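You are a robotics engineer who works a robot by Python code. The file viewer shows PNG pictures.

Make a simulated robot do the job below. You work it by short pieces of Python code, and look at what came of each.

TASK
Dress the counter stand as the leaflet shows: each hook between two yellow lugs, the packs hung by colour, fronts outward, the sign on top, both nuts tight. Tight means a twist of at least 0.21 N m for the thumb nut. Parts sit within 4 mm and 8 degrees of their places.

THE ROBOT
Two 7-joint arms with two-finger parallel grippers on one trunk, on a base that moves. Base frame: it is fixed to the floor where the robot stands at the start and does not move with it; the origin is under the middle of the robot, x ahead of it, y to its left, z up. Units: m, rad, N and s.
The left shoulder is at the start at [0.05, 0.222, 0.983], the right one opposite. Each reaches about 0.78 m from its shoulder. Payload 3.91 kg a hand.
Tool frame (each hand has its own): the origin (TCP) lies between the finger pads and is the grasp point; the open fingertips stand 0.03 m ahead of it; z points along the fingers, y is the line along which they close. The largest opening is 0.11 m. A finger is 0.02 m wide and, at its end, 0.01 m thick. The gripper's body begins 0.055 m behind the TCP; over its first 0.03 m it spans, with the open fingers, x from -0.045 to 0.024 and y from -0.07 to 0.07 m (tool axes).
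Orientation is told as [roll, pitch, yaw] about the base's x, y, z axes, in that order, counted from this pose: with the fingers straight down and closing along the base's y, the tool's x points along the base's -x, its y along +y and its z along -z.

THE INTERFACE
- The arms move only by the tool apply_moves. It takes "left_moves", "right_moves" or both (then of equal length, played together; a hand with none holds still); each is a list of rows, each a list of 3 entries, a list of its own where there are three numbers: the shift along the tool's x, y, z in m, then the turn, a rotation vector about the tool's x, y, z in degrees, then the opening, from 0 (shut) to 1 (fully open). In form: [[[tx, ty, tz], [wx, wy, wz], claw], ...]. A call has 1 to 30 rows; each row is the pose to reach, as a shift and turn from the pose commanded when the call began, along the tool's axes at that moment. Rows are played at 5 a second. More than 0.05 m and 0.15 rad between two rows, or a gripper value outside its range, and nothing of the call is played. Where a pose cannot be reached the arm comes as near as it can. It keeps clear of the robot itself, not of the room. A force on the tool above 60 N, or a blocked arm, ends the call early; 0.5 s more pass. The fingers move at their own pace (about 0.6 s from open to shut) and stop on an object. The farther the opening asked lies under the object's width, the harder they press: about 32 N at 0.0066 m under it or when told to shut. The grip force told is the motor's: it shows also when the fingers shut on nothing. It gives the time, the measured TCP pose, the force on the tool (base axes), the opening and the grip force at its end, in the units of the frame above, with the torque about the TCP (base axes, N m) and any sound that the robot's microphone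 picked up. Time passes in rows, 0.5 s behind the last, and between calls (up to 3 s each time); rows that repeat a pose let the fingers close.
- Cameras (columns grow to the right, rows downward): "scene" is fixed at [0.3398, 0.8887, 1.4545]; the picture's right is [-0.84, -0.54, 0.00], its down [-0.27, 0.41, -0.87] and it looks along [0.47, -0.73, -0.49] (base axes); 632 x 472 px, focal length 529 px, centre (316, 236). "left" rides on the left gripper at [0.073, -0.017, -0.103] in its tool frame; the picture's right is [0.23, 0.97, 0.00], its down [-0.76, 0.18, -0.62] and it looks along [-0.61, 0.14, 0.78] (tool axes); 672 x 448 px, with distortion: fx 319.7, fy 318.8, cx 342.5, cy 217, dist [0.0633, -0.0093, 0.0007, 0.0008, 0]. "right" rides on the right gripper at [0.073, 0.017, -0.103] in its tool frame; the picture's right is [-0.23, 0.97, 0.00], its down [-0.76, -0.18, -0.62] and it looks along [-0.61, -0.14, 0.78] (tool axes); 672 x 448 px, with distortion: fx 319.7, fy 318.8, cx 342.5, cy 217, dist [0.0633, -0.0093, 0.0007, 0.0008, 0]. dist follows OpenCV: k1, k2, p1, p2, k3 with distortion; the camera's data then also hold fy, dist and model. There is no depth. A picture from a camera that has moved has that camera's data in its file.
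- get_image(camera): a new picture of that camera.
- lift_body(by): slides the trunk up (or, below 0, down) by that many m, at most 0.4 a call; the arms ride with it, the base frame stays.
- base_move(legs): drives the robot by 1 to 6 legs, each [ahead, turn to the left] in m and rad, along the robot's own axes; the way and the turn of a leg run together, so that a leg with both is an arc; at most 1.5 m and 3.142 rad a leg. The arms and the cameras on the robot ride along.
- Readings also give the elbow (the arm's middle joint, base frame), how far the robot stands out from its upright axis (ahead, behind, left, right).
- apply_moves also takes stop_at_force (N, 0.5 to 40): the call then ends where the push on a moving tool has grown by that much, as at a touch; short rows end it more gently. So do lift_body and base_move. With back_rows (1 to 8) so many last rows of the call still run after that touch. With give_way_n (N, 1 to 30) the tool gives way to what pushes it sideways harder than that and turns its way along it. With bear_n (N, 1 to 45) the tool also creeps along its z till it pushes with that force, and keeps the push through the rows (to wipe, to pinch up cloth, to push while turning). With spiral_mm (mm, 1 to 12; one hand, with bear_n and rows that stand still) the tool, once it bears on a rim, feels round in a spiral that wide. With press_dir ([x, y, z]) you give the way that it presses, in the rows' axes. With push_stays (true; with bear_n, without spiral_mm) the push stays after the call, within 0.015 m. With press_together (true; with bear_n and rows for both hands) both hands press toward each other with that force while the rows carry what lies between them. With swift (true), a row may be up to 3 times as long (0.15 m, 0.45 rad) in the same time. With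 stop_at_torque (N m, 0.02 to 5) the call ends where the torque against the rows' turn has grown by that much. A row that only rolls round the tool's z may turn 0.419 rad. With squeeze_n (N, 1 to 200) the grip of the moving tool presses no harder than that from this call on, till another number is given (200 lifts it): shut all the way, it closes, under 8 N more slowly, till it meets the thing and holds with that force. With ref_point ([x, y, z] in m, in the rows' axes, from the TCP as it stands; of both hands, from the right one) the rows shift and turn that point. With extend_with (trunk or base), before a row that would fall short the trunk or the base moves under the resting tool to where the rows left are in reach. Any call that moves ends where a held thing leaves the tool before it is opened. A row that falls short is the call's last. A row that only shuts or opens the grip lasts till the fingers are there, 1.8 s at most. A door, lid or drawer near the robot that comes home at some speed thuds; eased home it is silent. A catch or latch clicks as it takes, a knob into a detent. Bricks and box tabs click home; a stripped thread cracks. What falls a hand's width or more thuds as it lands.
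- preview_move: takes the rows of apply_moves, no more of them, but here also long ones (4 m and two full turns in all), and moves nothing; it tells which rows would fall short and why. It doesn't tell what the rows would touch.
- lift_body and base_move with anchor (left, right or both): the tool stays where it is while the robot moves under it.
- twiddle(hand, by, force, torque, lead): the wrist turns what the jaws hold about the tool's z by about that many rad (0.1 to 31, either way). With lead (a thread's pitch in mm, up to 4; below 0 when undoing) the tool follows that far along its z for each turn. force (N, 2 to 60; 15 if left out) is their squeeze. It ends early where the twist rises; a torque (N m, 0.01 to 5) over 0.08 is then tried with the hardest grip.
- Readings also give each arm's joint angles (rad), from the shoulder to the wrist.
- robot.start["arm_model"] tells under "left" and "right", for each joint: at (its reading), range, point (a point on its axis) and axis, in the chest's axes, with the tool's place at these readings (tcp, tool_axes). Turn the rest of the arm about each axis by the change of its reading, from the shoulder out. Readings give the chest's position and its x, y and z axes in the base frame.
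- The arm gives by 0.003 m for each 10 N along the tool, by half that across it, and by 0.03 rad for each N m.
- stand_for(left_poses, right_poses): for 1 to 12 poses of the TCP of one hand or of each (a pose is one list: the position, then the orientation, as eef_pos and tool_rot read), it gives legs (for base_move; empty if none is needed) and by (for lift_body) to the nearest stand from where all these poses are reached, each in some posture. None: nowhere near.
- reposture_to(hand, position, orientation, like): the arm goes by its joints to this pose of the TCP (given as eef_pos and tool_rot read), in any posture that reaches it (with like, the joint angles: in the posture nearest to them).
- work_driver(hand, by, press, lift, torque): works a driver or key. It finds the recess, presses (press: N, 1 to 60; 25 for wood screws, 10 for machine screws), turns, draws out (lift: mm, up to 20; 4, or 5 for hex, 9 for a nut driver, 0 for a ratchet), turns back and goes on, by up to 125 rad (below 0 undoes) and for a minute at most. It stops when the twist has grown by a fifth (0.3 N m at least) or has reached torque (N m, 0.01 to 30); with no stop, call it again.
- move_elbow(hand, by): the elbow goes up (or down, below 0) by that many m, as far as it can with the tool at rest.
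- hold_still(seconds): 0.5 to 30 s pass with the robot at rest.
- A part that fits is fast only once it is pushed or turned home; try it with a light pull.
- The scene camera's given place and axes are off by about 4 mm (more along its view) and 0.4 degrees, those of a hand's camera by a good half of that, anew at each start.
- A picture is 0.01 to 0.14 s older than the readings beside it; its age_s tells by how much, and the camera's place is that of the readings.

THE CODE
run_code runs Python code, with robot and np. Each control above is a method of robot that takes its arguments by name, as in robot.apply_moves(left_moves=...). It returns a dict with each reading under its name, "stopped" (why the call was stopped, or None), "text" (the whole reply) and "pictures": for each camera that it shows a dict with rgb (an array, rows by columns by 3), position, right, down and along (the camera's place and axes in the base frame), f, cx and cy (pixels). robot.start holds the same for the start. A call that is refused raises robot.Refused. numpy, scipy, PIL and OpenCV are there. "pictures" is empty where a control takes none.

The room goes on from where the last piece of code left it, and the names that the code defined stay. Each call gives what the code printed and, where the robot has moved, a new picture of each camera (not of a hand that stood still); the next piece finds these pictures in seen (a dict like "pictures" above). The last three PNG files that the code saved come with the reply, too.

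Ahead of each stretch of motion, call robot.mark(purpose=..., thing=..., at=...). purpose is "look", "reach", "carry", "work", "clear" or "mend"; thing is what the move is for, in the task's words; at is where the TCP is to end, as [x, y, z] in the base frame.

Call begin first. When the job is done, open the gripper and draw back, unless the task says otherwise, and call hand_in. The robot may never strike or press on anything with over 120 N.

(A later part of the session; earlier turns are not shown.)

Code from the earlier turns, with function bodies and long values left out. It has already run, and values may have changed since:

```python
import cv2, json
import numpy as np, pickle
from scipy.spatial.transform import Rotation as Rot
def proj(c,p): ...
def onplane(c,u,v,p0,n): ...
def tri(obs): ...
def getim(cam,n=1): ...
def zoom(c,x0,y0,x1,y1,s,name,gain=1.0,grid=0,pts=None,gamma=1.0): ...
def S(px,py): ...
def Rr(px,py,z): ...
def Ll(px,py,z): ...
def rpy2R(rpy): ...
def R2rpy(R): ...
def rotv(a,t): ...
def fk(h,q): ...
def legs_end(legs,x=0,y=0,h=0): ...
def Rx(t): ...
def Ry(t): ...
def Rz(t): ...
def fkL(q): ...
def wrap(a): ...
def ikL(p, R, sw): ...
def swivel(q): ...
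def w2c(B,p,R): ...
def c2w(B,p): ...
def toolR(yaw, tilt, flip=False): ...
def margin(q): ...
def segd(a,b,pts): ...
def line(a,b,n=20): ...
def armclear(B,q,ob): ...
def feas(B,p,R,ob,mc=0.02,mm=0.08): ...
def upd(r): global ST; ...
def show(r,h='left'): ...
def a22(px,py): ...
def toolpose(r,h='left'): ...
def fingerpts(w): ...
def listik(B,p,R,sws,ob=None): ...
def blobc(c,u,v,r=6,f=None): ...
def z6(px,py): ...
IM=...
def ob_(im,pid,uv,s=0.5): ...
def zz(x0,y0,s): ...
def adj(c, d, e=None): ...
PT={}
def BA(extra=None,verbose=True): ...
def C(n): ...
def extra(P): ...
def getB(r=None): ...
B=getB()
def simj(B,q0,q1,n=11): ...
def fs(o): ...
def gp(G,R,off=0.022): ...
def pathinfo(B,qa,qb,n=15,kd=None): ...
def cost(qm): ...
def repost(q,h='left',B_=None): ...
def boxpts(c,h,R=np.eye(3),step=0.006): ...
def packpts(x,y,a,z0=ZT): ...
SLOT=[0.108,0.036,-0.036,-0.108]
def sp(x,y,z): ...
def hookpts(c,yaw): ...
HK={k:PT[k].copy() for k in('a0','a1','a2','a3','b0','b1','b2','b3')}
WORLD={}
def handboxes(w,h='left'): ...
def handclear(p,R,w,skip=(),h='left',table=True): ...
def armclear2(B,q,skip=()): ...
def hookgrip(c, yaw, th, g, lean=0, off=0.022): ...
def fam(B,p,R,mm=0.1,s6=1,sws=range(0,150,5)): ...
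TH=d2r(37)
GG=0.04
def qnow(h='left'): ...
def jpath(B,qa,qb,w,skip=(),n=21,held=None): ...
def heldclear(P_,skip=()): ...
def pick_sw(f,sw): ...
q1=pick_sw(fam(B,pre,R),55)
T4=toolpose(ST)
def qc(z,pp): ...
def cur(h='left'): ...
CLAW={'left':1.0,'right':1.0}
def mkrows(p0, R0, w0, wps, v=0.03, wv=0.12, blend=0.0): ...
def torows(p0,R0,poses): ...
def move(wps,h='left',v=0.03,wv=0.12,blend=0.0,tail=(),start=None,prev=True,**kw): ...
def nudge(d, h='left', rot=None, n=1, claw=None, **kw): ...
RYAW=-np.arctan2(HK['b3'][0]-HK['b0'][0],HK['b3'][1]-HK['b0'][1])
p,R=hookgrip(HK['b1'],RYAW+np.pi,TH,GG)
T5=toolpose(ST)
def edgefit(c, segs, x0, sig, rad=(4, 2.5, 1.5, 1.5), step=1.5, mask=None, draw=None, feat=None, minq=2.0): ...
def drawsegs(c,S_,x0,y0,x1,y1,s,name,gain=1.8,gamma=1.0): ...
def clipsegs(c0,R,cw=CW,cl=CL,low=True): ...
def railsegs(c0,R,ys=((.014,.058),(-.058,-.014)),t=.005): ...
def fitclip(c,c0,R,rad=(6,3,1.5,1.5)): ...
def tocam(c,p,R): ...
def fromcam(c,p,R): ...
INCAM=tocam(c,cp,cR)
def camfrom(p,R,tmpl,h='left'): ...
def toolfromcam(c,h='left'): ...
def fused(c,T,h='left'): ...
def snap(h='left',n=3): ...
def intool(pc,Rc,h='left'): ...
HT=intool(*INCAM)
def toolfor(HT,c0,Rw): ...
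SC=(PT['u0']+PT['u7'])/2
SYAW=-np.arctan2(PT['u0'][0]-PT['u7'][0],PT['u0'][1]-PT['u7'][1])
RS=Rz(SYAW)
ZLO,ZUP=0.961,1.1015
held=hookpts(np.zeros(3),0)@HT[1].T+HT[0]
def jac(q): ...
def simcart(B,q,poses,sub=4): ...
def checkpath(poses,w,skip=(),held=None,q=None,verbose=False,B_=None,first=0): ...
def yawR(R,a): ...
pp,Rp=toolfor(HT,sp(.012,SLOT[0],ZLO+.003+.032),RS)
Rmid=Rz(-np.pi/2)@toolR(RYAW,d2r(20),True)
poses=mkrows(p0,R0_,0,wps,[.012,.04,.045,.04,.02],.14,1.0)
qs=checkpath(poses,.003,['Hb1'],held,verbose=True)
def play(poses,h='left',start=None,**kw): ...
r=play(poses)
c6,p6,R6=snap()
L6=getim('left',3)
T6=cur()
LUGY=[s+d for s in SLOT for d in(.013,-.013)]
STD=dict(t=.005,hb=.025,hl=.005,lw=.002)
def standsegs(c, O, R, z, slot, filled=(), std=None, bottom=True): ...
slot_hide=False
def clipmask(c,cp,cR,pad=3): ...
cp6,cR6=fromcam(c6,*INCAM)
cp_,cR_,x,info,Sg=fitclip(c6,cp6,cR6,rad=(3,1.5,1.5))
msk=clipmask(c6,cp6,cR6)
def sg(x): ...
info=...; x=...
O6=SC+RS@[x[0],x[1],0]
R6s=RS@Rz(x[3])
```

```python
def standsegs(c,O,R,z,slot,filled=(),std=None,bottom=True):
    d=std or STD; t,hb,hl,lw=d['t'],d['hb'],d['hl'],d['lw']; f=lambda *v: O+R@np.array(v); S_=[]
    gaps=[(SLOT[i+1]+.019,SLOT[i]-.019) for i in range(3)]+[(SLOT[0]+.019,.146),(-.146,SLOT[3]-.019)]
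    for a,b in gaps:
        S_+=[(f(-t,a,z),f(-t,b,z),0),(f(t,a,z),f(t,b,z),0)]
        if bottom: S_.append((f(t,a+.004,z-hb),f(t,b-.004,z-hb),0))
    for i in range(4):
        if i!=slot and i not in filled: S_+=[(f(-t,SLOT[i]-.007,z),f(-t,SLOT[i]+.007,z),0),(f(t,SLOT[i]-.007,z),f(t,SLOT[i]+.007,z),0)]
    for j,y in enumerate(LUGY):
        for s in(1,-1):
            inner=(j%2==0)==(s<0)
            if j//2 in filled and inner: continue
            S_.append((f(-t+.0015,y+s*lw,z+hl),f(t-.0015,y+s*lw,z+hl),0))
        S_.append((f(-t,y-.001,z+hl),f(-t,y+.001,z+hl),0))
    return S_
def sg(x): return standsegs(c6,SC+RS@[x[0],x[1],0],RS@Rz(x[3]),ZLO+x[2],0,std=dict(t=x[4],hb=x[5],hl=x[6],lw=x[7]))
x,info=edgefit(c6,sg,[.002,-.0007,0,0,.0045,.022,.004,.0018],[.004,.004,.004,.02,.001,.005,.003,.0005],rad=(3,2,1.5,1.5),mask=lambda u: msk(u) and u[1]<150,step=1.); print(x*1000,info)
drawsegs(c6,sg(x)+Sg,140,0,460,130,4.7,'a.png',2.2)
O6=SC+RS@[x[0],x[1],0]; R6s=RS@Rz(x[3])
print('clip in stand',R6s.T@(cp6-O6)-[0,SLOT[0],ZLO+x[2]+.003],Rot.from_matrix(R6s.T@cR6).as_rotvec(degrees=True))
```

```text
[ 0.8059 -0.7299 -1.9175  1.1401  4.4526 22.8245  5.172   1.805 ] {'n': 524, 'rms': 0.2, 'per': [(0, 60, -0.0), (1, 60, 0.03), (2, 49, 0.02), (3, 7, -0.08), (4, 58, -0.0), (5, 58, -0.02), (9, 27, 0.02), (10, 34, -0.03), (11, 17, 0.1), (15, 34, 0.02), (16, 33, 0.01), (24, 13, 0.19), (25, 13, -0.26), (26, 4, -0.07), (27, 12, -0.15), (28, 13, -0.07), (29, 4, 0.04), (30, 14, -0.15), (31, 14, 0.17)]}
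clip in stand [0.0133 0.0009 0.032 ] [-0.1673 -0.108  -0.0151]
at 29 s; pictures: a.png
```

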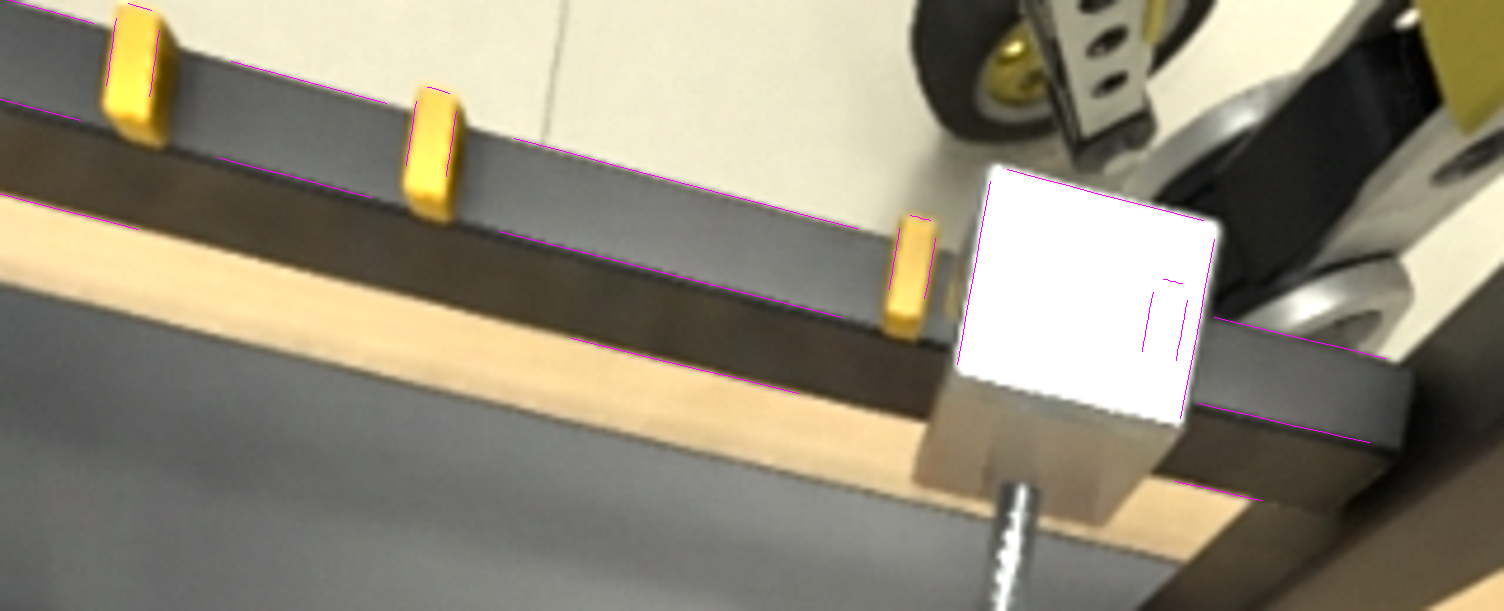

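```python
STD=dict(t=.0045,hb=.0228,hl=.0051,lw=.0018)
SC=O6.copy(); SYAW+=x[3]; RS=Rz(SYAW); ZLO=ZLO+x[2]; ZUP=ZLO+0.1405
def measure_slot(z,slot,filled=(),pic=True,rad=(5,3,1.5,1.5),incam=None,sigz=.002):
    c,p_,R_=snap(); cp,cR=fromcam(c,*(incam or INCAM))
    cp2,cR2,xc,ic,Sg=fitclip(c,cp,cR,rad=(3,1.5,1.5))
    msk=clipmask(c,cp,cR)
    def sg(x): return standsegs(c,SC+RS@[x[0],x[1],0],RS@Rz(x[3]),z+x[2],slot,filled)
    x,info=edgefit(c,sg,[0,0,0,0],[.004,.004,sigz,.02],rad=rad,mask=lambda u: msk(u) and u[1]<230,step=1.)
    O=SC+RS@[x[0],x[1],0]; Rs=RS@Rz(x[3]); e=Rs.T@(cp2-O)-[0,SLOT[slot],z+x[2]+.003]; er=Rot.from_matrix(Rs.T@cR2).as_rotvec()
    print('slip',np.round(xc[:3]*1000,2),'stand',np.round(x*1000,2),info['n'],info['rms'],'| err mm',np.round(e*1000,2),'deg',np.round(np.degrees(er),2))
    if pic: drawsegs(c,sg(x)+Sg,150,0,600,170,3.3,'a.png',2.0)
    return e,er,x,c
def steps(ds,h='left',claw=None,rot=None,**kw):
    p0,R0=cur(h); w=CLAW[h] if claw is None else claw; rv=np.zeros(3) if rot is None else np.degrees(R0.T@np.array(rot))
    ws=w if np.ndim(w) else [w]*len(ds)
    rows=[[[float(v) for v in R0.T@np.array(d)],[float(v) for v in rv],float(w_)] for d,w_ in zip(ds,ws)]
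    r=upd(robot.apply_moves(**{h+'_moves':rows},**kw)); CLAW[h]=ws[-1]; return r
e=np.array([.0133,.0009,.032])
d=np.array([.0015,0,.019])-e
r=steps([RS@(d*[.5,1,.3]),RS@(d*[.85,1,.7]),RS@d]); show(r)
e,er,x,c7=measure_slot(ZLO,0)
```

```text
stop None | pos [0.6901, -0.1668, 0.9801] rot [-0.009, 0.647, -0.05] F [-0.5, 0.2, -0.4] T [0.0, 0.01, -0.04] w 0.0028 32.3 q [1.278, 1.239, -1.484, 1.604, -1.037, 1.527, -1.84] elb [0.7428, 0.1057, 1.1861]
    left joints allow a turn about the tool's z of : [1.222, -4.887]
slip [ 0.1  -0.07 -4.35] stand [ 0.47  1.1   0.95 -2.04] 573 0.21 | err mm [ 1.98 -0.74 19.4 ] deg [-0.05 -0.08 -0.1 ]
at 30 s; pictures: scene, left, a.png
```

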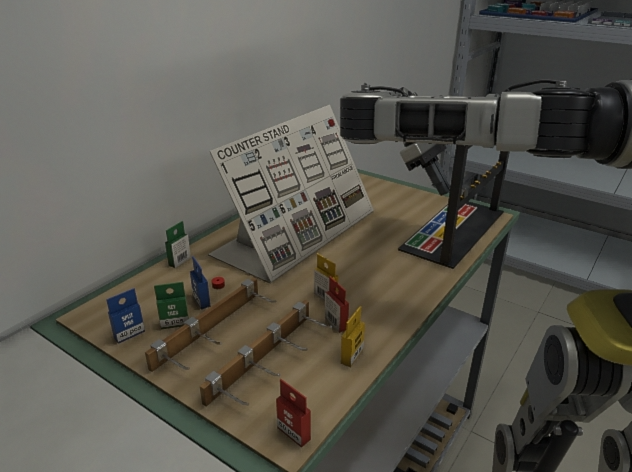

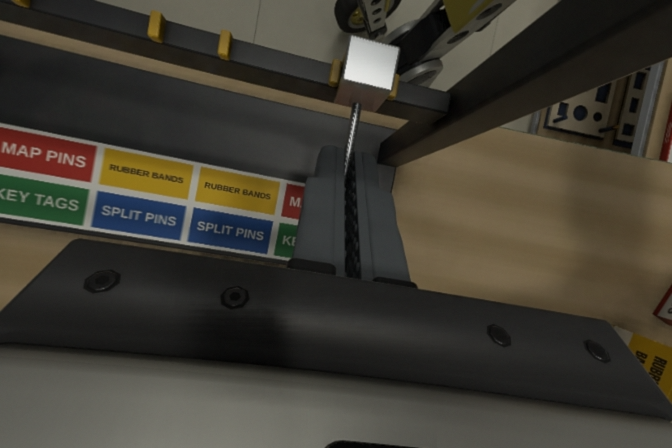

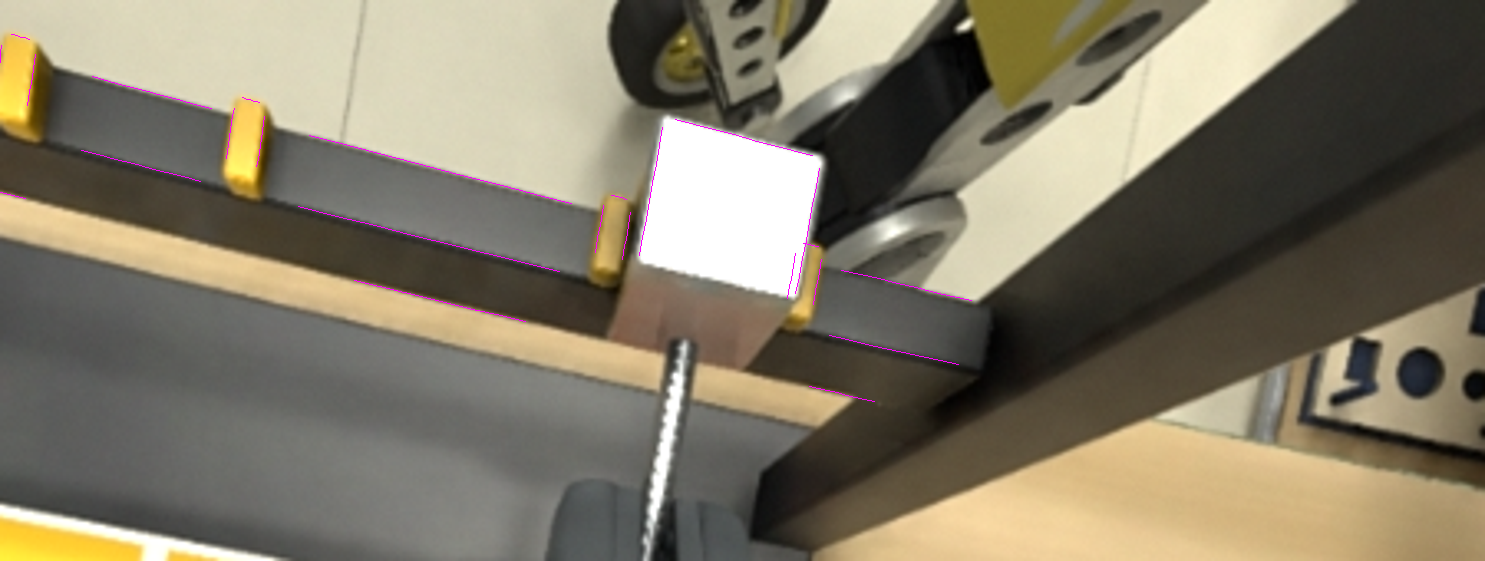

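```python
d=np.array([-.0003,0,0])-e
robot.mark(purpose='carry',thing='hook',at=[float(v) for v in cur()[0]+RS@d])
r=steps([RS@[d[0],d[1],-.003],RS@[d[0],d[1],-.007],RS@[d[0],d[1],-.011],RS@[d[0],d[1],-.015],RS@[d[0],d[1],d[2]+.0005]],stop_at_force=3.5); show(r)
e,er,x,c7=measure_slot(ZLO,0)
```

```text
stop None | pos [0.6869, -0.1682, 0.9611] rot [-0.013, 0.645, -0.051] F [1.0, 0.1, -0.9] T [-0.01, 0.0, 0.02] w 0.0028 32.1 q [1.241, 1.23, -1.494, 1.593, -1.051, 1.487, -1.862] elb [0.7422, 0.1049, 1.1811]
    left joints allow a turn about the tool's z of : [1.047, -4.887]
slip [ 0.1  -0.05 -1.94] stand [ 0.2   0.4  -0.05 -1.42] 532 0.21 | err mm [ 0.05 -0.13  1.29] deg [-0.17 -0.14  0.05]
at 31 s; pictures: scene, left, a.png
```

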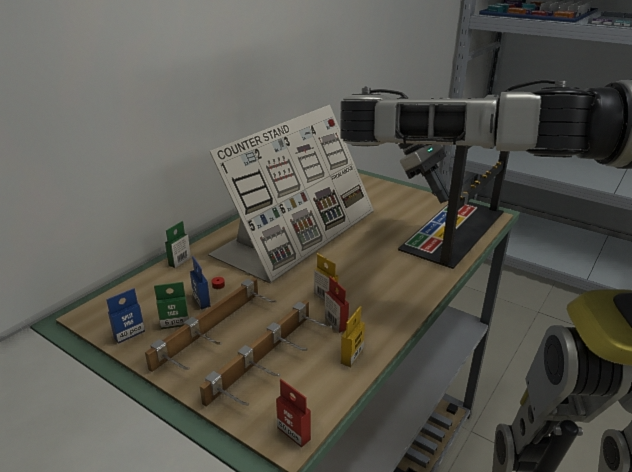

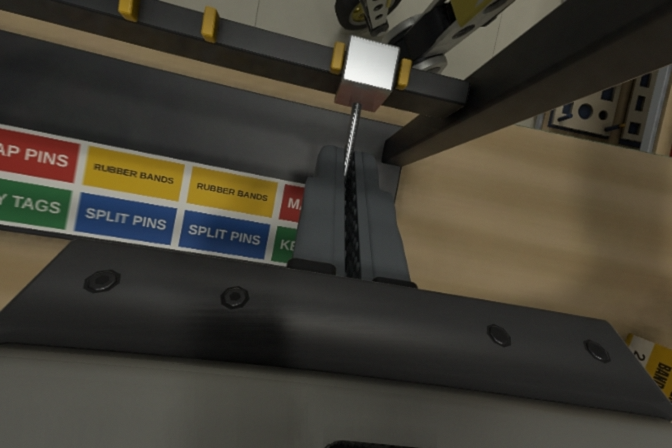

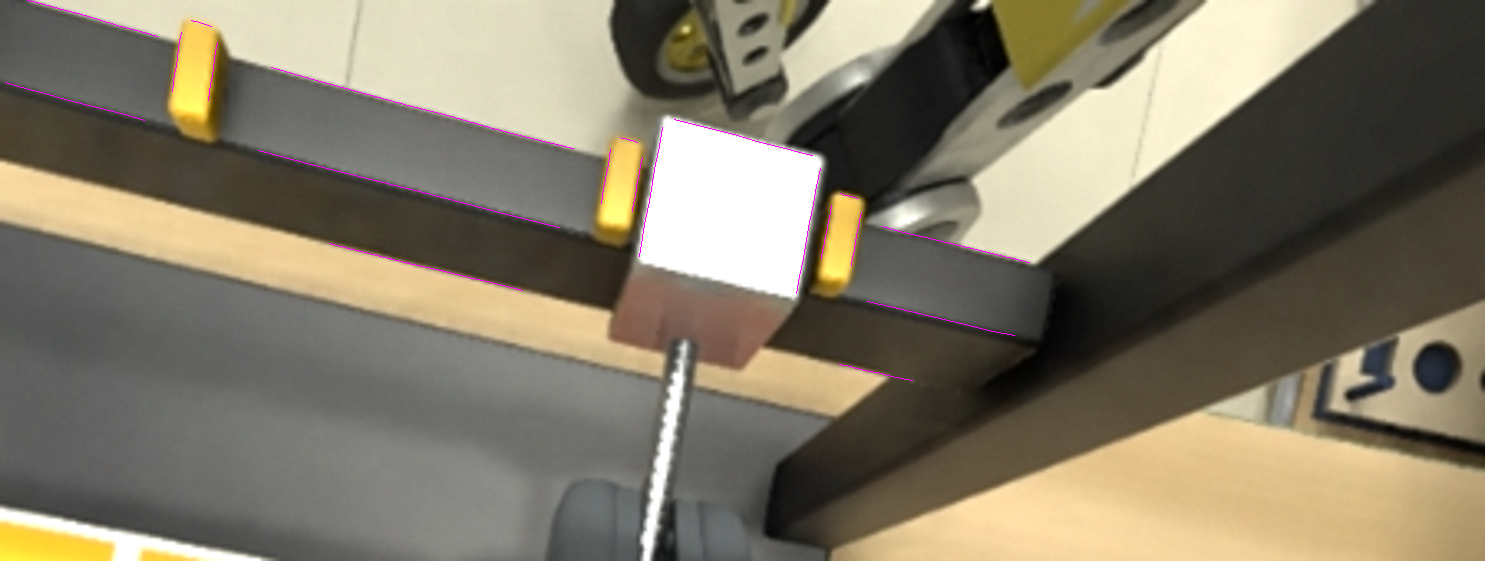

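```python
def comp(A,Bb): return A[0]+A[1]@Bb[0],A[1]@Bb[1]
def inv(A): return -A[1].T@A[0],A[1].T
def diff(A,Bb): return np.round((A[0]-Bb[0])*1000,1),np.round(Rot.from_matrix(A[1]@Bb[1].T).as_rotvec()*1000,1)
f_=fkL(q1); C0=(c2w(B,f_[0]),Rz(B[2])@f_[1]); print('T4-C0',diff(T4,C0))
C1=comp(C0,comp(inv(T4),(p,R))); print('T5-C1',diff(T5,C1))
C2=comp(C1,comp(inv(T5),(pp,Rp))); print('T6-C2',diff(T6,C2), diff(T6,(pp,Rp)))
d1=np.array([.0015,0,.019])-np.array([.0133,.0009,.032]); d2=np.array([d[0],d[1],d[2]+.0005])
C3=(C2[0]+RS@(d1+d2),C2[1]); print('now-C3',diff(cur(),C3))
```

```text
T4-C0 (array([-1.2, -0.3, -0.9]), array([-4., -0.,  3.]))
T5-C1 (array([-2.9,  0.2,  0.2]), array([ 1.6,  0.4, -2.9]))
T6-C2 (array([-0.9,  0.7, -2.5]), array([-1.6, -0.9, -1.4])) (array([ 3.3,  0.2, -2. ]), array([-3.2, -1.3,  1.5]))
now-C3 (array([-1.7, -0.6, -1. ]), array([-2.4, -1.8,  0.2]))
at 31 s; pictures: none, as the robot has not moved
```

```python
CMD={'left':C3,'right':cur('right')}
SAG=np.array([-.0012,0,-.001])
def send(poses,h='left',pre=True,**kw):
    r=None
    while poses:
        n=len(poses) if len(poses)<=30 else int(np.ceil(len(poses)/np.ceil(len(poses)/30)))
        ch,poses=poses[:n],poses[n:]; rows=torows(*CMD[h],ch)
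        if pre:
            pv=robot.preview_move(**{h+'_moves':rows})
            if 'every row is in reach' not in pv['text']: print('PREVIEW',pv['text']); raise RuntimeError('out of reach')
        r=upd(robot.apply_moves(**{h+'_moves':rows},**kw)); CLAW[h]=ch[-1][2]; CMD[h]=(ch[-1][0],ch[-1][1])
        if r['stopped']:
            CMD[h]=(cur(h)[0]-SAG,cur(h)[1]); print('STOPPED',r['stopped']); break
    return r
def path(wps,v=.03,wv=.14,blend=1.0,h='left',start=None,w0=None):
    s=start or CMD[h]; return mkrows(s[0],s[1],CLAW[h] if w0 is None else w0,wps,v,wv,blend)
def rel(ds,h='left',claw=None,rot=None,**kw):
    p0,R0=CMD[h]; w=CLAW[h] if claw is None else claw; ws=w if np.ndim(w) else [w]*len(ds)
    R=R0 if rot is None else Rot.from_rotvec(rot).as_matrix()@R0
    return send([(p0+np.array(d),R,w_) for d,w_ in zip(ds,ws)],h,pre=False,**kw)
def hold(w,h='left',start=None): s=start or CMD[h]; return [(s[0],s[1],w)]
WORLD['frame']=np.vstack([boxpts(sp(0,s*.159,.961),[.01,.01,.147],RS) for s in(1,-1)]+[boxpts(sp(0,0,z-.009),[.005,.15,.014],RS) for z in(ZLO,ZUP)]+[line(sp(0,s*.159,1.1),sp(0,s*.159,1.124),6) for s in(1,-1)])
def placed(k,slot,z): WORLD['H'+k]=hookpts(sp(0,SLOT[slot],z+.003),SYAW)
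placed('b1',0,ZLO)
def back_to_hook(k,th=None,lean=0,via=None,zc=1.0):
    p0,R0=CMD['left']; p,R=hookgrip(HK[k],RYAW+np.pi,th or TH,GG,lean); p=p-SAG
    o=p0-0.03*R0[:,2]+[0,0,.005]
    wps=[(o,R0,.2),(np.array([.79,max(o[1]+.06,-.13) if o[1]>-.25 else o[1]+.1,max(zc,o[2])]),Rz(.5)@R0,.2),(np.array([.84,.05,zc+.01]),Rmid,.2),(np.array([p[0]-.005,p[1]-.05,.965]),Rz(-.3)@R,.2),(p+[0,0,.03]-.004*R[:,2],R,.2),(p,R,.2)]
    return hold(.2)+path(wps,[.02,.04,.045,.045,.03,.013],w0=.2)
poses=back_to_hook('b2'); qs=checkpath(poses,.022,['Hb1','Hb2'],verbose=True)
```

```text
0 [ 0.689 -0.168  0.962] [ 1.24  1.23 -1.49  1.59 -1.05  1.49 -1.86] sw85 (0.0243, 'frame', 'tip+') (0.0945, 'frame', 'fore') (9,)
1 [ 0.699 -0.167  0.978] [ 1.27  1.23 -1.48  1.56 -1.04  1.54 -1.86] sw86 (0.0348, 'frame', 'tip+') (0.1044, 'frame', 'fore') (9,)
2 [ 0.715 -0.161  0.989] [ 1.29  1.27 -1.47  1.54 -1.02  1.56 -1.85] sw86 (0.0457, 'frame', 'tip+') (0.1184, 'frame', 'fore') (9,)
3 [ 0.735 -0.148  0.994] [ 1.29  1.33 -1.46  1.52 -1.    1.55 -1.83] sw86 (0.0614, 'frame', 'tip+') (0.1371, 'frame', 'fore') (9,)
4 [ 0.757 -0.132  0.996] [ 1.28  1.4  -1.46  1.5  -0.97  1.51 -1.81] sw84 (0.0813, 'frame', 'tip+') (0.1475, 'leaf', 'fore') (9,)
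5 [ 0.778 -0.115  0.999] [ 1.27  1.47 -1.46  1.48 -0.94  1.48 -1.77] sw83 (0.1, 'frame', 'tip+') (0.1375, 'leaf', 'fore') (9,)
6 [ 0.792 -0.097  1.001] [ 1.26  1.54 -1.46  1.5  -0.93  1.43 -1.71] sw82 (0.1139, 'frame', 'tip+') (0.1361, 'leaf', 'fore') (9,)
7 [ 0.8   -0.078  1.002] [ 1.26  1.62 -1.47  1.55 -0.94  1.37 -1.62] sw81 (0.124, 'frame', 'tip+') (0.1427, 'leaf', 'fore') (9,)
8 [ 0.806 -0.058  1.003] [ 1.25  1.7  -1.47  1.6  -0.96  1.32 -1.53] sw79 (0.1266, 'leaf', 'housing') (0.1515, 'leaf', 'fore') (9,)
9 [ 0.812 -0.039  1.004] [ 1.25  1.77 -1.48  1.64 -0.99  1.27 -1.43] sw78 (0.1243, 'leaf', 'housing') (0.1607, 'leaf', 'fore') (9,)
10 [ 0.818 -0.019  1.006] [ 1.24  1.84 -1.48  1.68 -1.02  1.22 -1.33] sw77 (0.1234, 'leaf', 'housing') (0.17, 'leaf', 'fore') (9,)
11 [0.824 0.    1.007] [ 1.22  1.91 -1.48  1.72 -1.05  1.17 -1.23] sw76 (0.1235, 'leaf', 'housing') (0.1793, 'leaf', 'fore') (9,)
12 [0.83  0.02  1.008] [ 1.21  1.97 -1.47  1.75 -1.09  1.13 -1.12] sw75 (0.1247, 'leaf', 'housing') (0.1883, 'leaf', 'fore') (9,)
13 [0.836 0.04  1.009] [ 1.19  2.03 -1.48  1.78 -1.12  1.08 -1.02] sw73 (0.1158, 'Py1', 'tip+') (0.1965, 'leaf', 'fore') (9,)
14 [0.841 0.065 1.007] [ 1.18  2.1  -1.51  1.79 -1.13  1.02 -0.95] sw71 (0.0983, 'Py1', 'tip+') (0.2038, 'leaf', 'fore') (9,)
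15 [0.845 0.093 1.003] [ 1.19  2.17 -1.57  1.8  -1.12  0.94 -0.92] sw69 (0.0793, 'Py1', 'tip+') (0.2105, 'leaf', 'fore') (9,)
16 [0.848 0.123 0.998] [ 1.22  2.24 -1.64  1.8  -1.1   0.87 -0.9 ] sw68 (0.0645, 'Py1', 'tip+') (0.211, 'frame', 'upper') (9,)
17 [0.851 0.153 0.994] [ 1.24  2.3  -1.7   1.78 -1.08  0.8  -0.88] sw66 (0.0591, 'Py1', 'tip+') (0.211, 'frame', 'upper') (9,)
18 [0.854 0.183 0.989] [ 1.27  2.35 -1.75  1.76 -1.06  0.74 -0.85] sw65 (0.0655, 'Py1', 'tip+') (0.211, 'frame', 'upper') (9,)
19 [0.858 0.213 0.984] [ 1.29  2.4  -1.81  1.73 -1.04  0.69 -0.82] sw65 (0.0817, 'Py1', 'tip+') (0.211, 'frame', 'upper') (9,)
20 [0.861 0.243 0.98 ] [ 1.32  2.43 -1.85  1.69 -1.03  0.64 -0.79] sw64 (0.1028, 'Hb0', 'tip-') (0.211, 'frame', 'upper') (9,)
21 [0.864 0.272 0.975] [ 1.35  2.46 -1.89  1.64 -1.01  0.6  -0.75] sw64 (0.0976, 'Pb2', 'tip-') (0.2101, 'Py2', 'fore') (9,)
22 [0.867 0.302 0.97 ] [ 1.38  2.48 -1.93  1.59 -0.99  0.55 -0.71] sw64 (0.0899, 'Pb2', 'tip-') (0.2048, 'Py2', 'fore') (9,)
23 [0.87  0.329 0.961] [ 1.4   2.49 -1.98  1.53 -0.98  0.5  -0.66] sw63 (0.0816, 'Pg1', 'tip-') (0.1925, 'Pr1', 'fore') (9,)
24 [0.872 0.349 0.943] [ 1.43  2.47 -2.05  1.48 -0.97  0.43 -0.61] sw61 (0.0733, 'railb', 'tip-') (0.1715, 'Pr1', 'fore') (9,)
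25 [0.873 0.365 0.919] [ 1.46  2.43 -2.13  1.43 -0.97  0.35 -0.55] sw58 (0.0546, 'railb', 'tip-') (0.1482, 'Pr1', 'fore') (9,)
26 [0.873 0.378 0.896] [ 1.5   2.4  -2.22  1.37 -0.96  0.28 -0.5 ] sw55 (0.0371, 'railb', 'tip-') (0.1275, 'Pr1', 'fore') (9,)
27 [0.874 0.385 0.878] [ 1.55  2.37 -2.28  1.32 -0.96  0.25 -0.48] sw54 (0.0262, 'railb', 'tip-') (0.1127, 'Pr1', 'fore') (9,)
28 [0.875 0.386 0.864] [ 1.6   2.36 -2.32  1.28 -0.96  0.25 -0.49] sw55 (0.0234, 'railb', 'tip+') (0.1029, 'Pr1', 'fore') (9,)
29 [0.876 0.386 0.852] [ 1.66  2.36 -2.36  1.24 -0.97  0.25 -0.52] sw56 (0.0157, 'Ha2', 'box') (0.0943, 'Pr1', 'fore') (9,)
rows 30 hand (0.0157, 'Ha2', 'box', 29) arm (0.0943, 'Pr1', 'fore', 29) held (9,) margin 0.08 end sw 56
at 31 s; pictures: none, as the robot has not moved
```

```python
def mk(purpose,thing,p): robot.mark(purpose=purpose,thing=thing,at=[float(v) for v in p])
mk('reach','hook',poses[-1][0])
r=send(poses); show(r)
c,p_,R_=snap(); Rh=Rz(RYAW+np.pi)
cp,cR,x,info,Sg=fitclip(c,HK['b2'],Rh); print(cp,x,info,'in tool',R_.T@(cp-p_))
drawsegs(c,Sg,150,0,600,260,3,'a.png')
```

```text
stop None | pos [0.8753, 0.3855, 0.8509] rot [0.002, 0.643, 3.085] F [0.1, 0.4, 0.1] T [-0.05, -0.02, 0.0] w 0.0219 0.0 q [1.676, 2.372, -2.342, 1.244, -1.031, 0.269, -0.478] elb [0.5403, 0.3448, 1.1822]
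    left joints allow a turn about the tool's z of : [2.618, -5.061]
[0.9269 0.384  0.8527] [ 0.0012 -0.001   0.0019  0.0097] {'n': 120, 'rms': 0.24, 'per': [(0, 44, 0.03), (1, 38, 0.0), (2, 38, -0.02)]} in tool [ 0.0425 -0.0018  0.03  ]
at 38 s; pictures: scene, left, a.png
```

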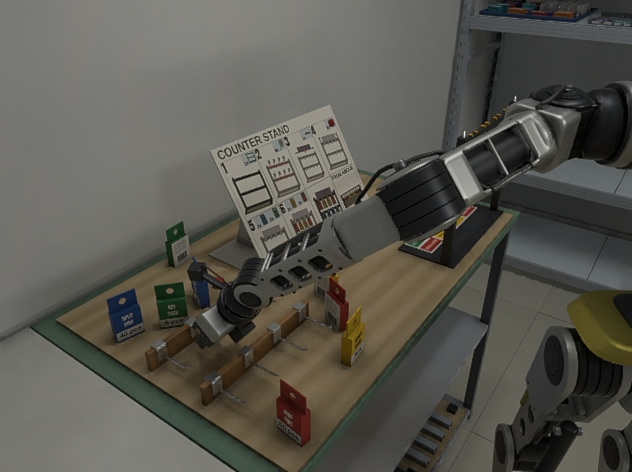

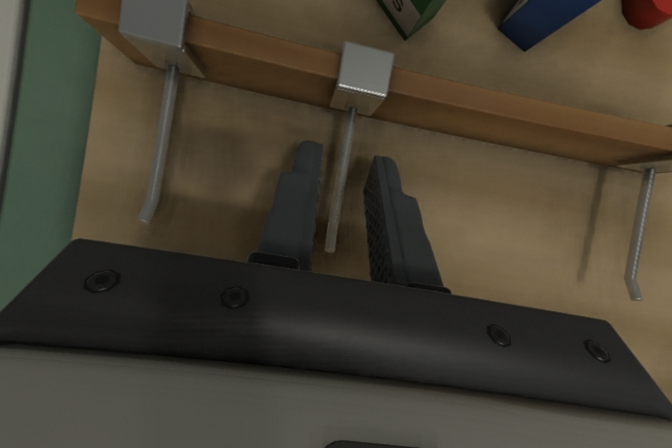

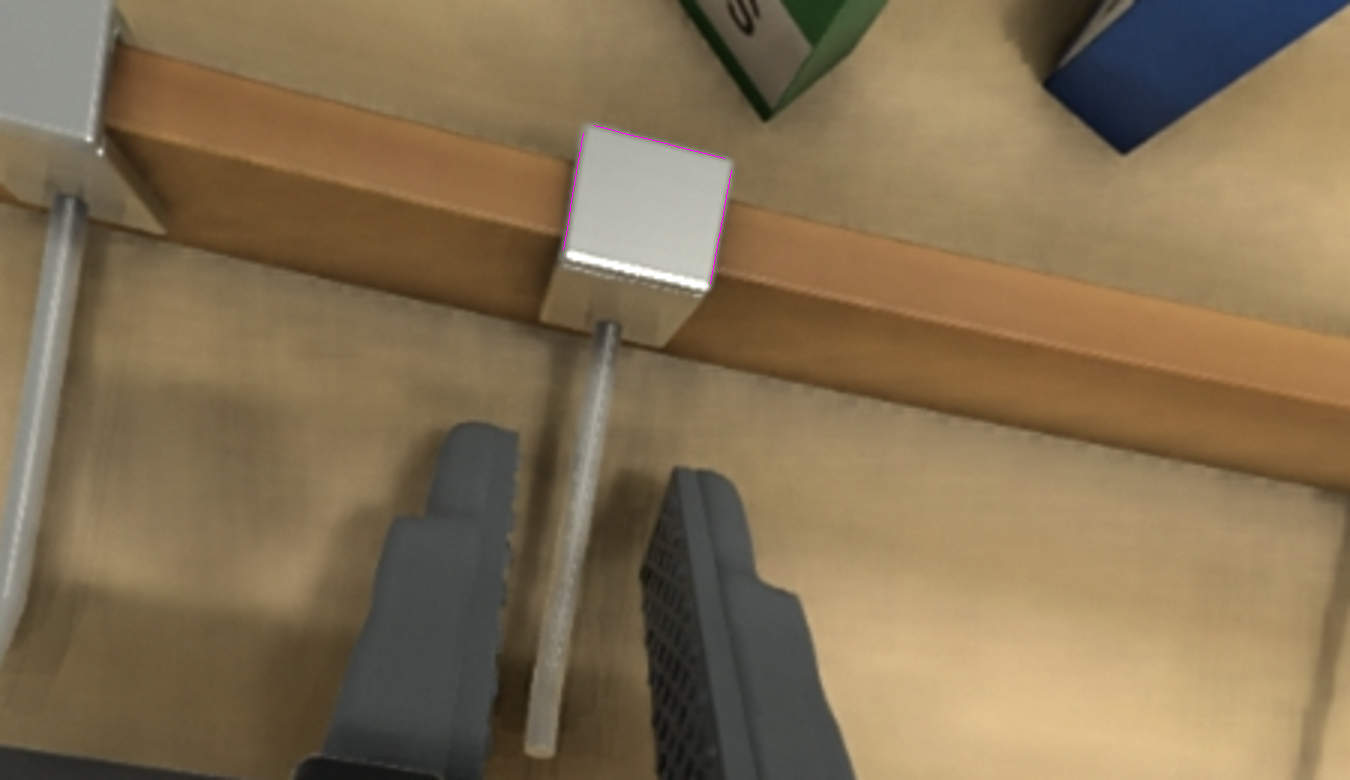

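```python
def grip_hook(k,lean=0):
    global INCAM,HT,held
    r=send(hold(0),pre=False); print('grip',r['left_gripper_width'],r['left_gripper_force'],r['left_ft_force'])
    assert 0.0015<r['left_gripper_width']<0.006
    c,p_,R_=snap(); Rh=Rz(RYAW+np.pi); g=HK[k].copy(); g+=Rh[:,1]*((p_+.022*R_[:,2]-g)@Rh[:,1])
    cp,cR,x,info,Sg=fitclip(c,g,Rh); INCAM=tocam(c,cp,cR); HT=intool(*INCAM); held=hookpts(np.zeros(3),0)@HT[1].T+HT[0]
    print('clip fit',np.round(x*1000,2),info,'in tool',HT[0]); return c,Sg
def carry_hook(slot,z,zc=1.0,xo=.004):
    p0,R0=CMD['left']; pp,Rp=toolfor(HT,sp(xo,SLOT[slot],z+.003+.02),RS); pp=pp-SAG
    wps=[(p0+[0,0,.04],R0,0),(np.array([min(p0[0],.865),p0[1]-.05,.98]),Rz(-.3)@R0,0),(np.array([.83,.03,zc+.01]),Rmid,0),(pp+[.07,.04,.02],Rz(.3)@Rp,0),(pp+[.015,0,.004],Rp,0),(pp,Rp,0)]
    return path(wps,[.013,.04,.045,.045,.035,.012])
mk('reach','hook',CMD['left'][0])
c,Sg=grip_hook('b2')
poses=carry_hook(1,ZLO); qs=checkpath(poses,.003,['Hb2'],held,first=3)
for q_ in qs[::5]: print(np.round(q_,2))
```

```text
grip 0.0028 32.5 [-0.4, -0.1, -0.3]
clip fit [ 0.96 -0.57  4.41  9.8 ] {'n': 119, 'rms': 0.22, 'per': [(0, 44, 0.01), (1, 37, 0.01), (2, 38, -0.03)]} in tool [ 0.0427 -0.0008  0.0303]
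rows 28 hand (0.0261, 'frame', 'tip-', 27) arm (0.0828, 'frame', 'fore', 27) held (0.0028, 'frame', 27) margin 0.04 end sw 92
[ 1.62  2.37 -2.31  1.27 -1.03  0.27 -0.45]
[ 1.39  2.52 -1.93  1.58 -1.02  0.54 -0.63]
[ 1.25  2.36 -1.71  1.82 -1.1   0.76 -0.79]
[ 1.17  1.97 -1.44  1.82 -1.15  1.09 -0.96]
[ 1.23  1.55 -1.38  1.62 -1.04  1.34 -1.4 ]
[ 1.28  1.05 -1.38  1.33 -1.07  1.61 -1.79]
at 38 s; pictures: scene, left
```

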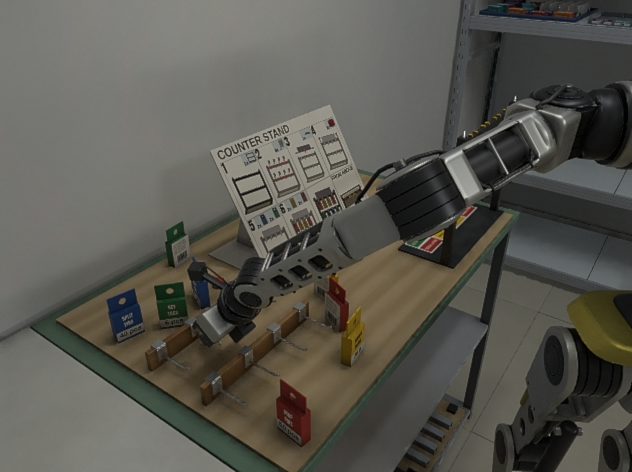

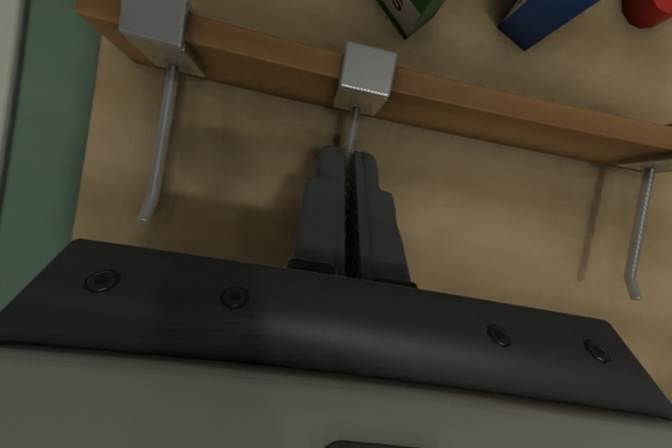

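```python
mk('carry','hook',poses[-1][0]-[0.004,0,.02])
r=send(poses); show(r)
e,er,x,c7=measure_slot(ZLO,1,filled=(0,))
```

```text
PREVIEW left hand would fall short: row 28 (row 28: joint 3, 7 at its end (1 is at the shoulder); short by 0.005 m and 1.763 rad; another posture of the arm reaches the last pose; with extend_with the robot looks for a place from which the rows are in reach)
Traceback (most recent call last):
  File "code50", line 3, in <module>
    r=send(poses); show(r)
  File "code47", line 11, in send
    if 'every row is in reach' not in pv['text']: print('PREVIEW',pv['text']); raise RuntimeError('out of reach')
                                                                               ^^^^^^^^^^^^^^^^^^^^^^^^^^^^^^^^^^
RuntimeError: out of reach
at 38 s; pictures: scene
```

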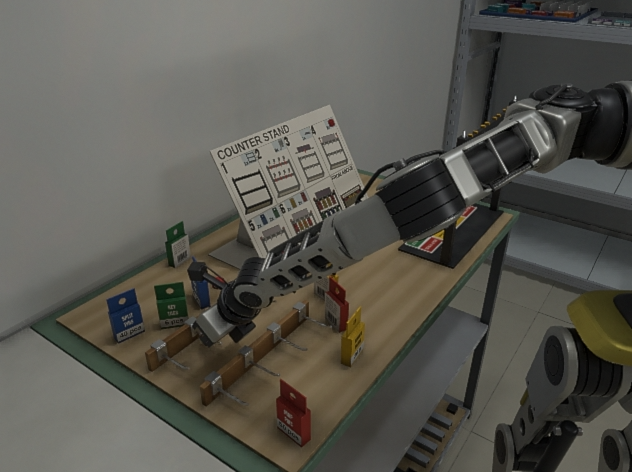

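```python
print([np.round(r_[1]) for r_ in torows(*CMD['left'],poses)[-3:]])
def torows(p0,R0,poses):
    out=[]; last=np.zeros(3)
    for p,R,w in poses:
        rv=Rot.from_matrix(R0.T@R).as_rotvec(degrees=True); a=np.linalg.norm(rv)
        if a>1e-6:
            alt=rv*(a-360)/a
            if np.linalg.norm(alt-last)<np.linalg.norm(rv-last): rv=alt
        last=rv; out.append([[float(x) for x in R0.T@(p-p0)],[float(x) for x in rv],float(np.clip(w,0,1))])
    return out
r=send(poses); show(r)
e,er,x,c7=measure_slot(ZLO,1,filled=(0,))
```

```text
[array([-105.,   -0.,  139.]), array([-108.,   -0.,  143.]), array([ 108.,    0., -144.])]
stop None | pos [0.6847, -0.2379, 0.9814] rot [0.0, 0.642, -0.053] F [-0.6, -0.8, -0.3] T [-0.04, 0.0, 0.0] w 0.0028 32.3 q [1.285, 1.0, -1.421, 1.391, -1.077, 1.585, -1.785] elb [0.7439, 0.0354, 1.1699]
    left joints allow a turn about the tool's z of : [1.222, -4.887]
slip [ 0.09 -0.06 -6.13] stand [ 0.57  0.34  0.55 -1.59] 778 0.2 | err mm [ 1.75  0.37 19.73] deg [-0.09 -0.08 -0.15]
at 44 s; pictures: scene, left, a.png
```

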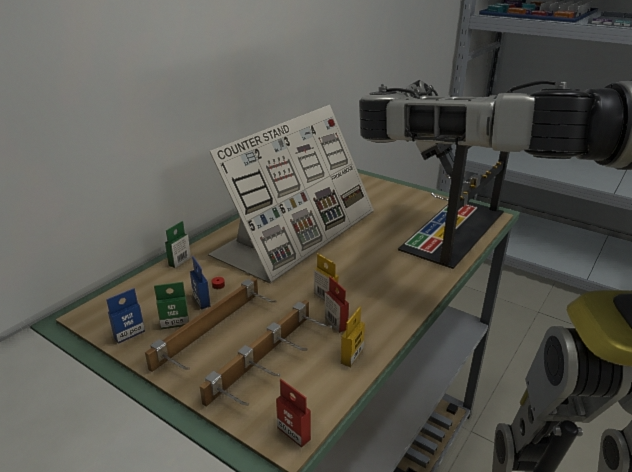

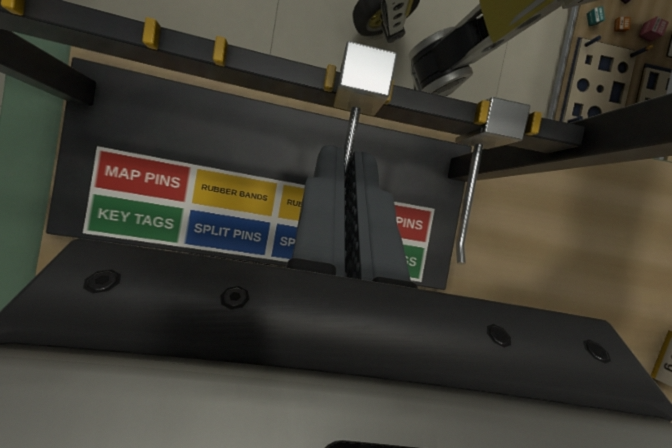

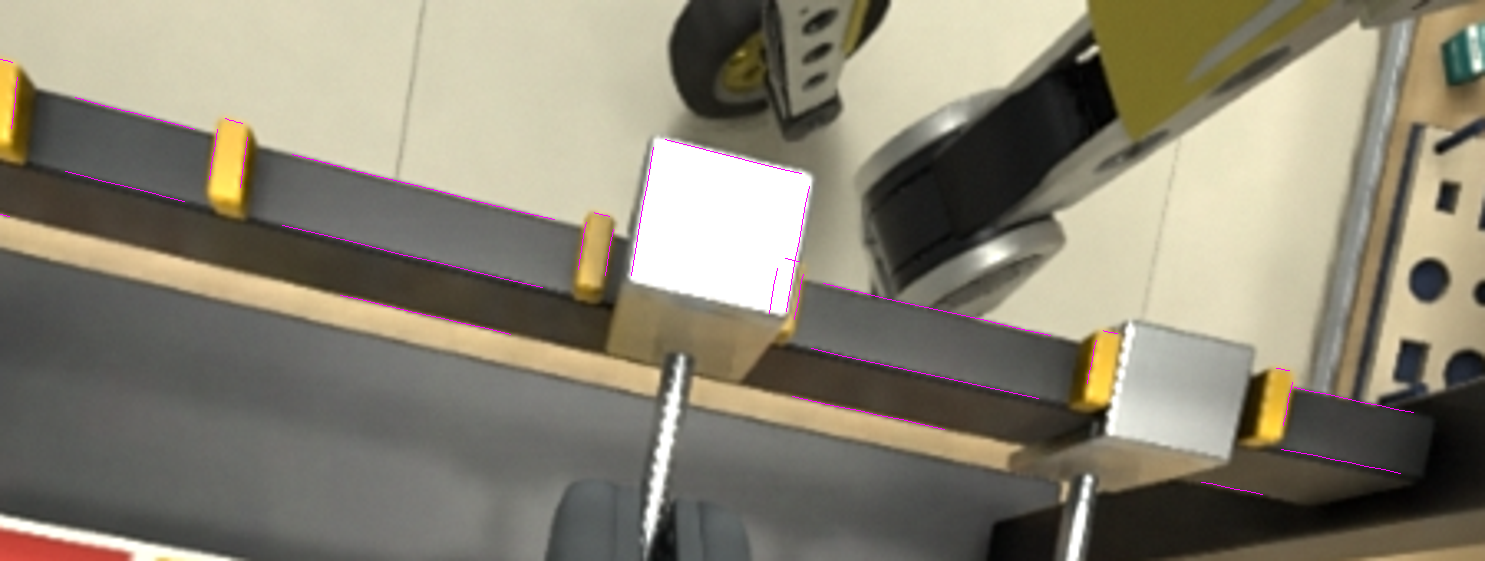

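```python
def seat(e,bias=-.0001,f=3.5):
    d=np.array([bias,0,0])-e; mk('carry','hook',CMD['left'][0]+RS@d)
    zs=[-.003,-.007,-.011,-.015,d[2]]
    r=rel([RS@[d[0],d[1],z_] for z_ in zs],stop_at_force=f); show(r); return r
r=seat(e)
e,er,x,c7=measure_slot(ZLO,1,filled=(0,))
placed('b2',1,ZLO)
poses=back_to_hook('b3'); qs=checkpath(poses,.022,['Hb3','Hb2'])
for q_ in qs[::4]: print(np.round(q_,2))
print(robot.preview_move(left_moves=torows(*CMD['left'],poses)[:30])['text'])
```

```text
stop None | pos [0.6838, -0.2396, 0.9622] rot [0.001, 0.642, -0.053] F [-1.9, 0.7, 1.9] T [-0.02, 0.04, -0.01] w 0.0028 31.8 q [1.248, 0.984, -1.428, 1.368, -1.089, 1.555, -1.815] elb [0.7397, 0.0348, 1.1609]
    left joints allow a turn about the tool's z of : [1.222, -5.061]
slip [ 0.1  -0.05 -4.23] stand [ 0.62  0.36  0.92 -1.47] 756 0.22 | err mm [ 0.66  0.14 -0.15] deg [-0.03 -0.   -0.08]
rows 30 hand (0.0158, 'Ha3', 'box', 29) arm (0.0774, 'frame', 'fore', 0) held (9,) margin 0.09 end sw 70
[ 1.25  0.98 -1.43  1.36 -1.09  1.56 -1.82]
[ 1.26  1.26 -1.39  1.4  -1.01  1.55 -1.75]
[ 1.21  1.65 -1.41  1.58 -0.98  1.33 -1.5 ]
[ 1.16  1.96 -1.44  1.75 -1.07  1.12 -1.12]
[ 1.2   2.26 -1.64  1.76 -1.04  0.88 -0.99]
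[ 1.38  2.45 -1.87  1.52 -0.92  0.76 -1.  ]
[ 1.59  2.45 -2.03  1.13 -0.83  0.68 -0.92]
[ 1.85  2.38 -2.25  0.86 -0.84  0.56 -0.89]
every row is in reach
at 46 s; pictures: scene, left, a.png
```

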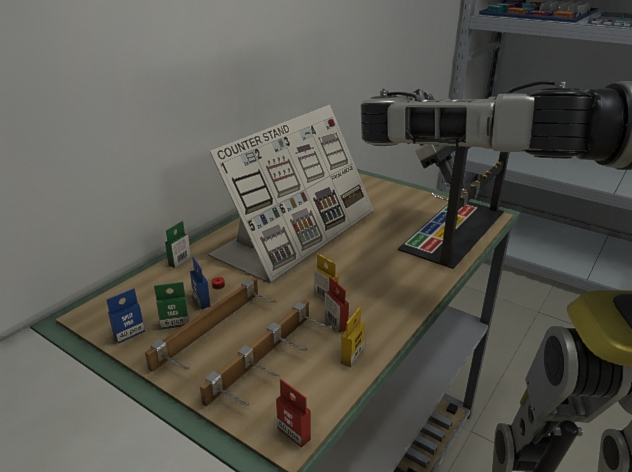

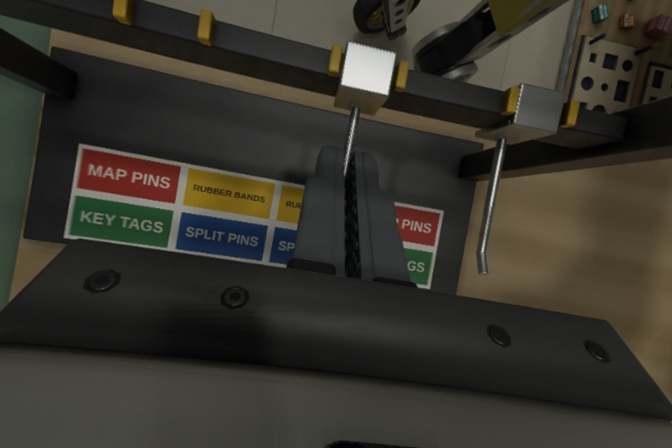

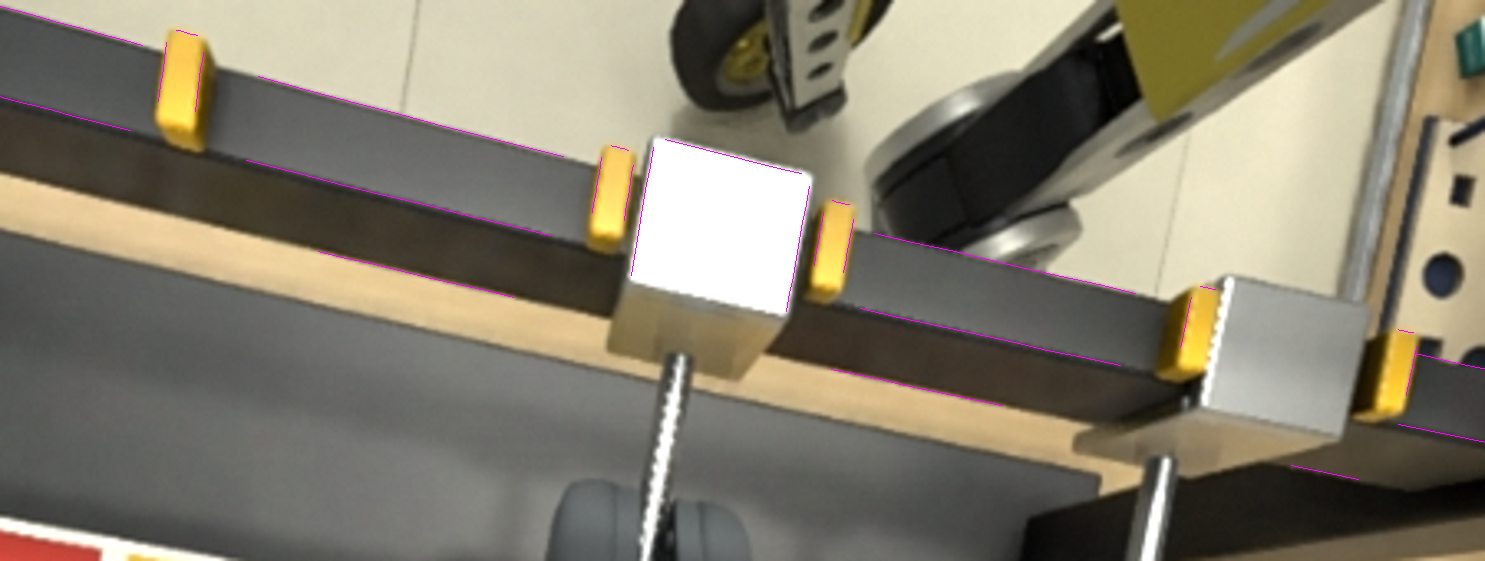

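```python
mk('reach','hook',poses[-1][0])
r=send(poses); show(r)
c,p_,R_=snap(); cp,cR,x,info,Sg=fitclip(c,HK['b3'],Rh); t_=R_.T@(cp-p_); print('clip in tool',t_,info)
assert abs(t_[1])<.005 and abs(t_[0]-.0437)<.004
c,Sg=grip_hook('b3')
poses=carry_hook(2,ZLO); qs=checkpath(poses,.003,['Hb3'],held,first=3)
for q_ in qs[::5]: print(np.round(q_,2))
print(armclear2(B,simcart(B,qs[-1],[(poses[-1][0]-[0.004,0,.02],poses[-1][1],0)])[-1]))
```

```text
stop None | pos [0.8787, 0.4612, 0.8503] rot [-0.001, 0.641, 3.093] F [0.2, 0.5, 0.2] T [-0.01, -0.01, 0.04] w 0.0218 0.1 q [1.897, 2.365, -2.29, 0.81, -0.822, 0.56, -0.925] elb [0.5461, 0.3379, 1.1429]
    left joints allow a turn about the tool's z of : [2.094, -4.189]
clip in tool [0.0426 0.0002 0.0289] {'n': 121, 'rms': 0.25, 'per': [(0, 44, 0.0), (1, 38, -0.02), (2, 39, 0.0)]}
grip 0.003 32.1 [-1.2, -0.4, 0.1]
clip fit [ 1.19 -0.49 -0.33  9.71] {'n': 119, 'rms': 0.27, 'per': [(0, 44, 0.0), (1, 38, -0.02), (2, 37, -0.03)]} in tool [ 0.0427 -0.0004  0.0291]
rows 28 hand (0.0255, 'frame', 'tip+', 27) arm (0.0357, 'frame', 'elbow', 27) held (0.0028, 'frame', 27) margin 0.05 end sw 101
[ 1.84  2.37 -2.26  0.86 -0.82  0.56 -0.9 ]
[ 1.46  2.51 -1.95  1.28 -0.81  0.71 -0.95]
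[ 1.21  2.39 -1.74  1.75 -0.96  0.76 -0.97]
[ 1.04  1.97 -1.35  1.83 -1.11  1.04 -0.95]
[ 1.12  1.42 -1.22  1.56 -1.11  1.35 -1.3 ]
[ 1.26  0.79 -1.25  1.04 -1.18  1.69 -1.78]
(0.032, 'frame', 'elbow')
at 53 s; pictures: scene, left
```

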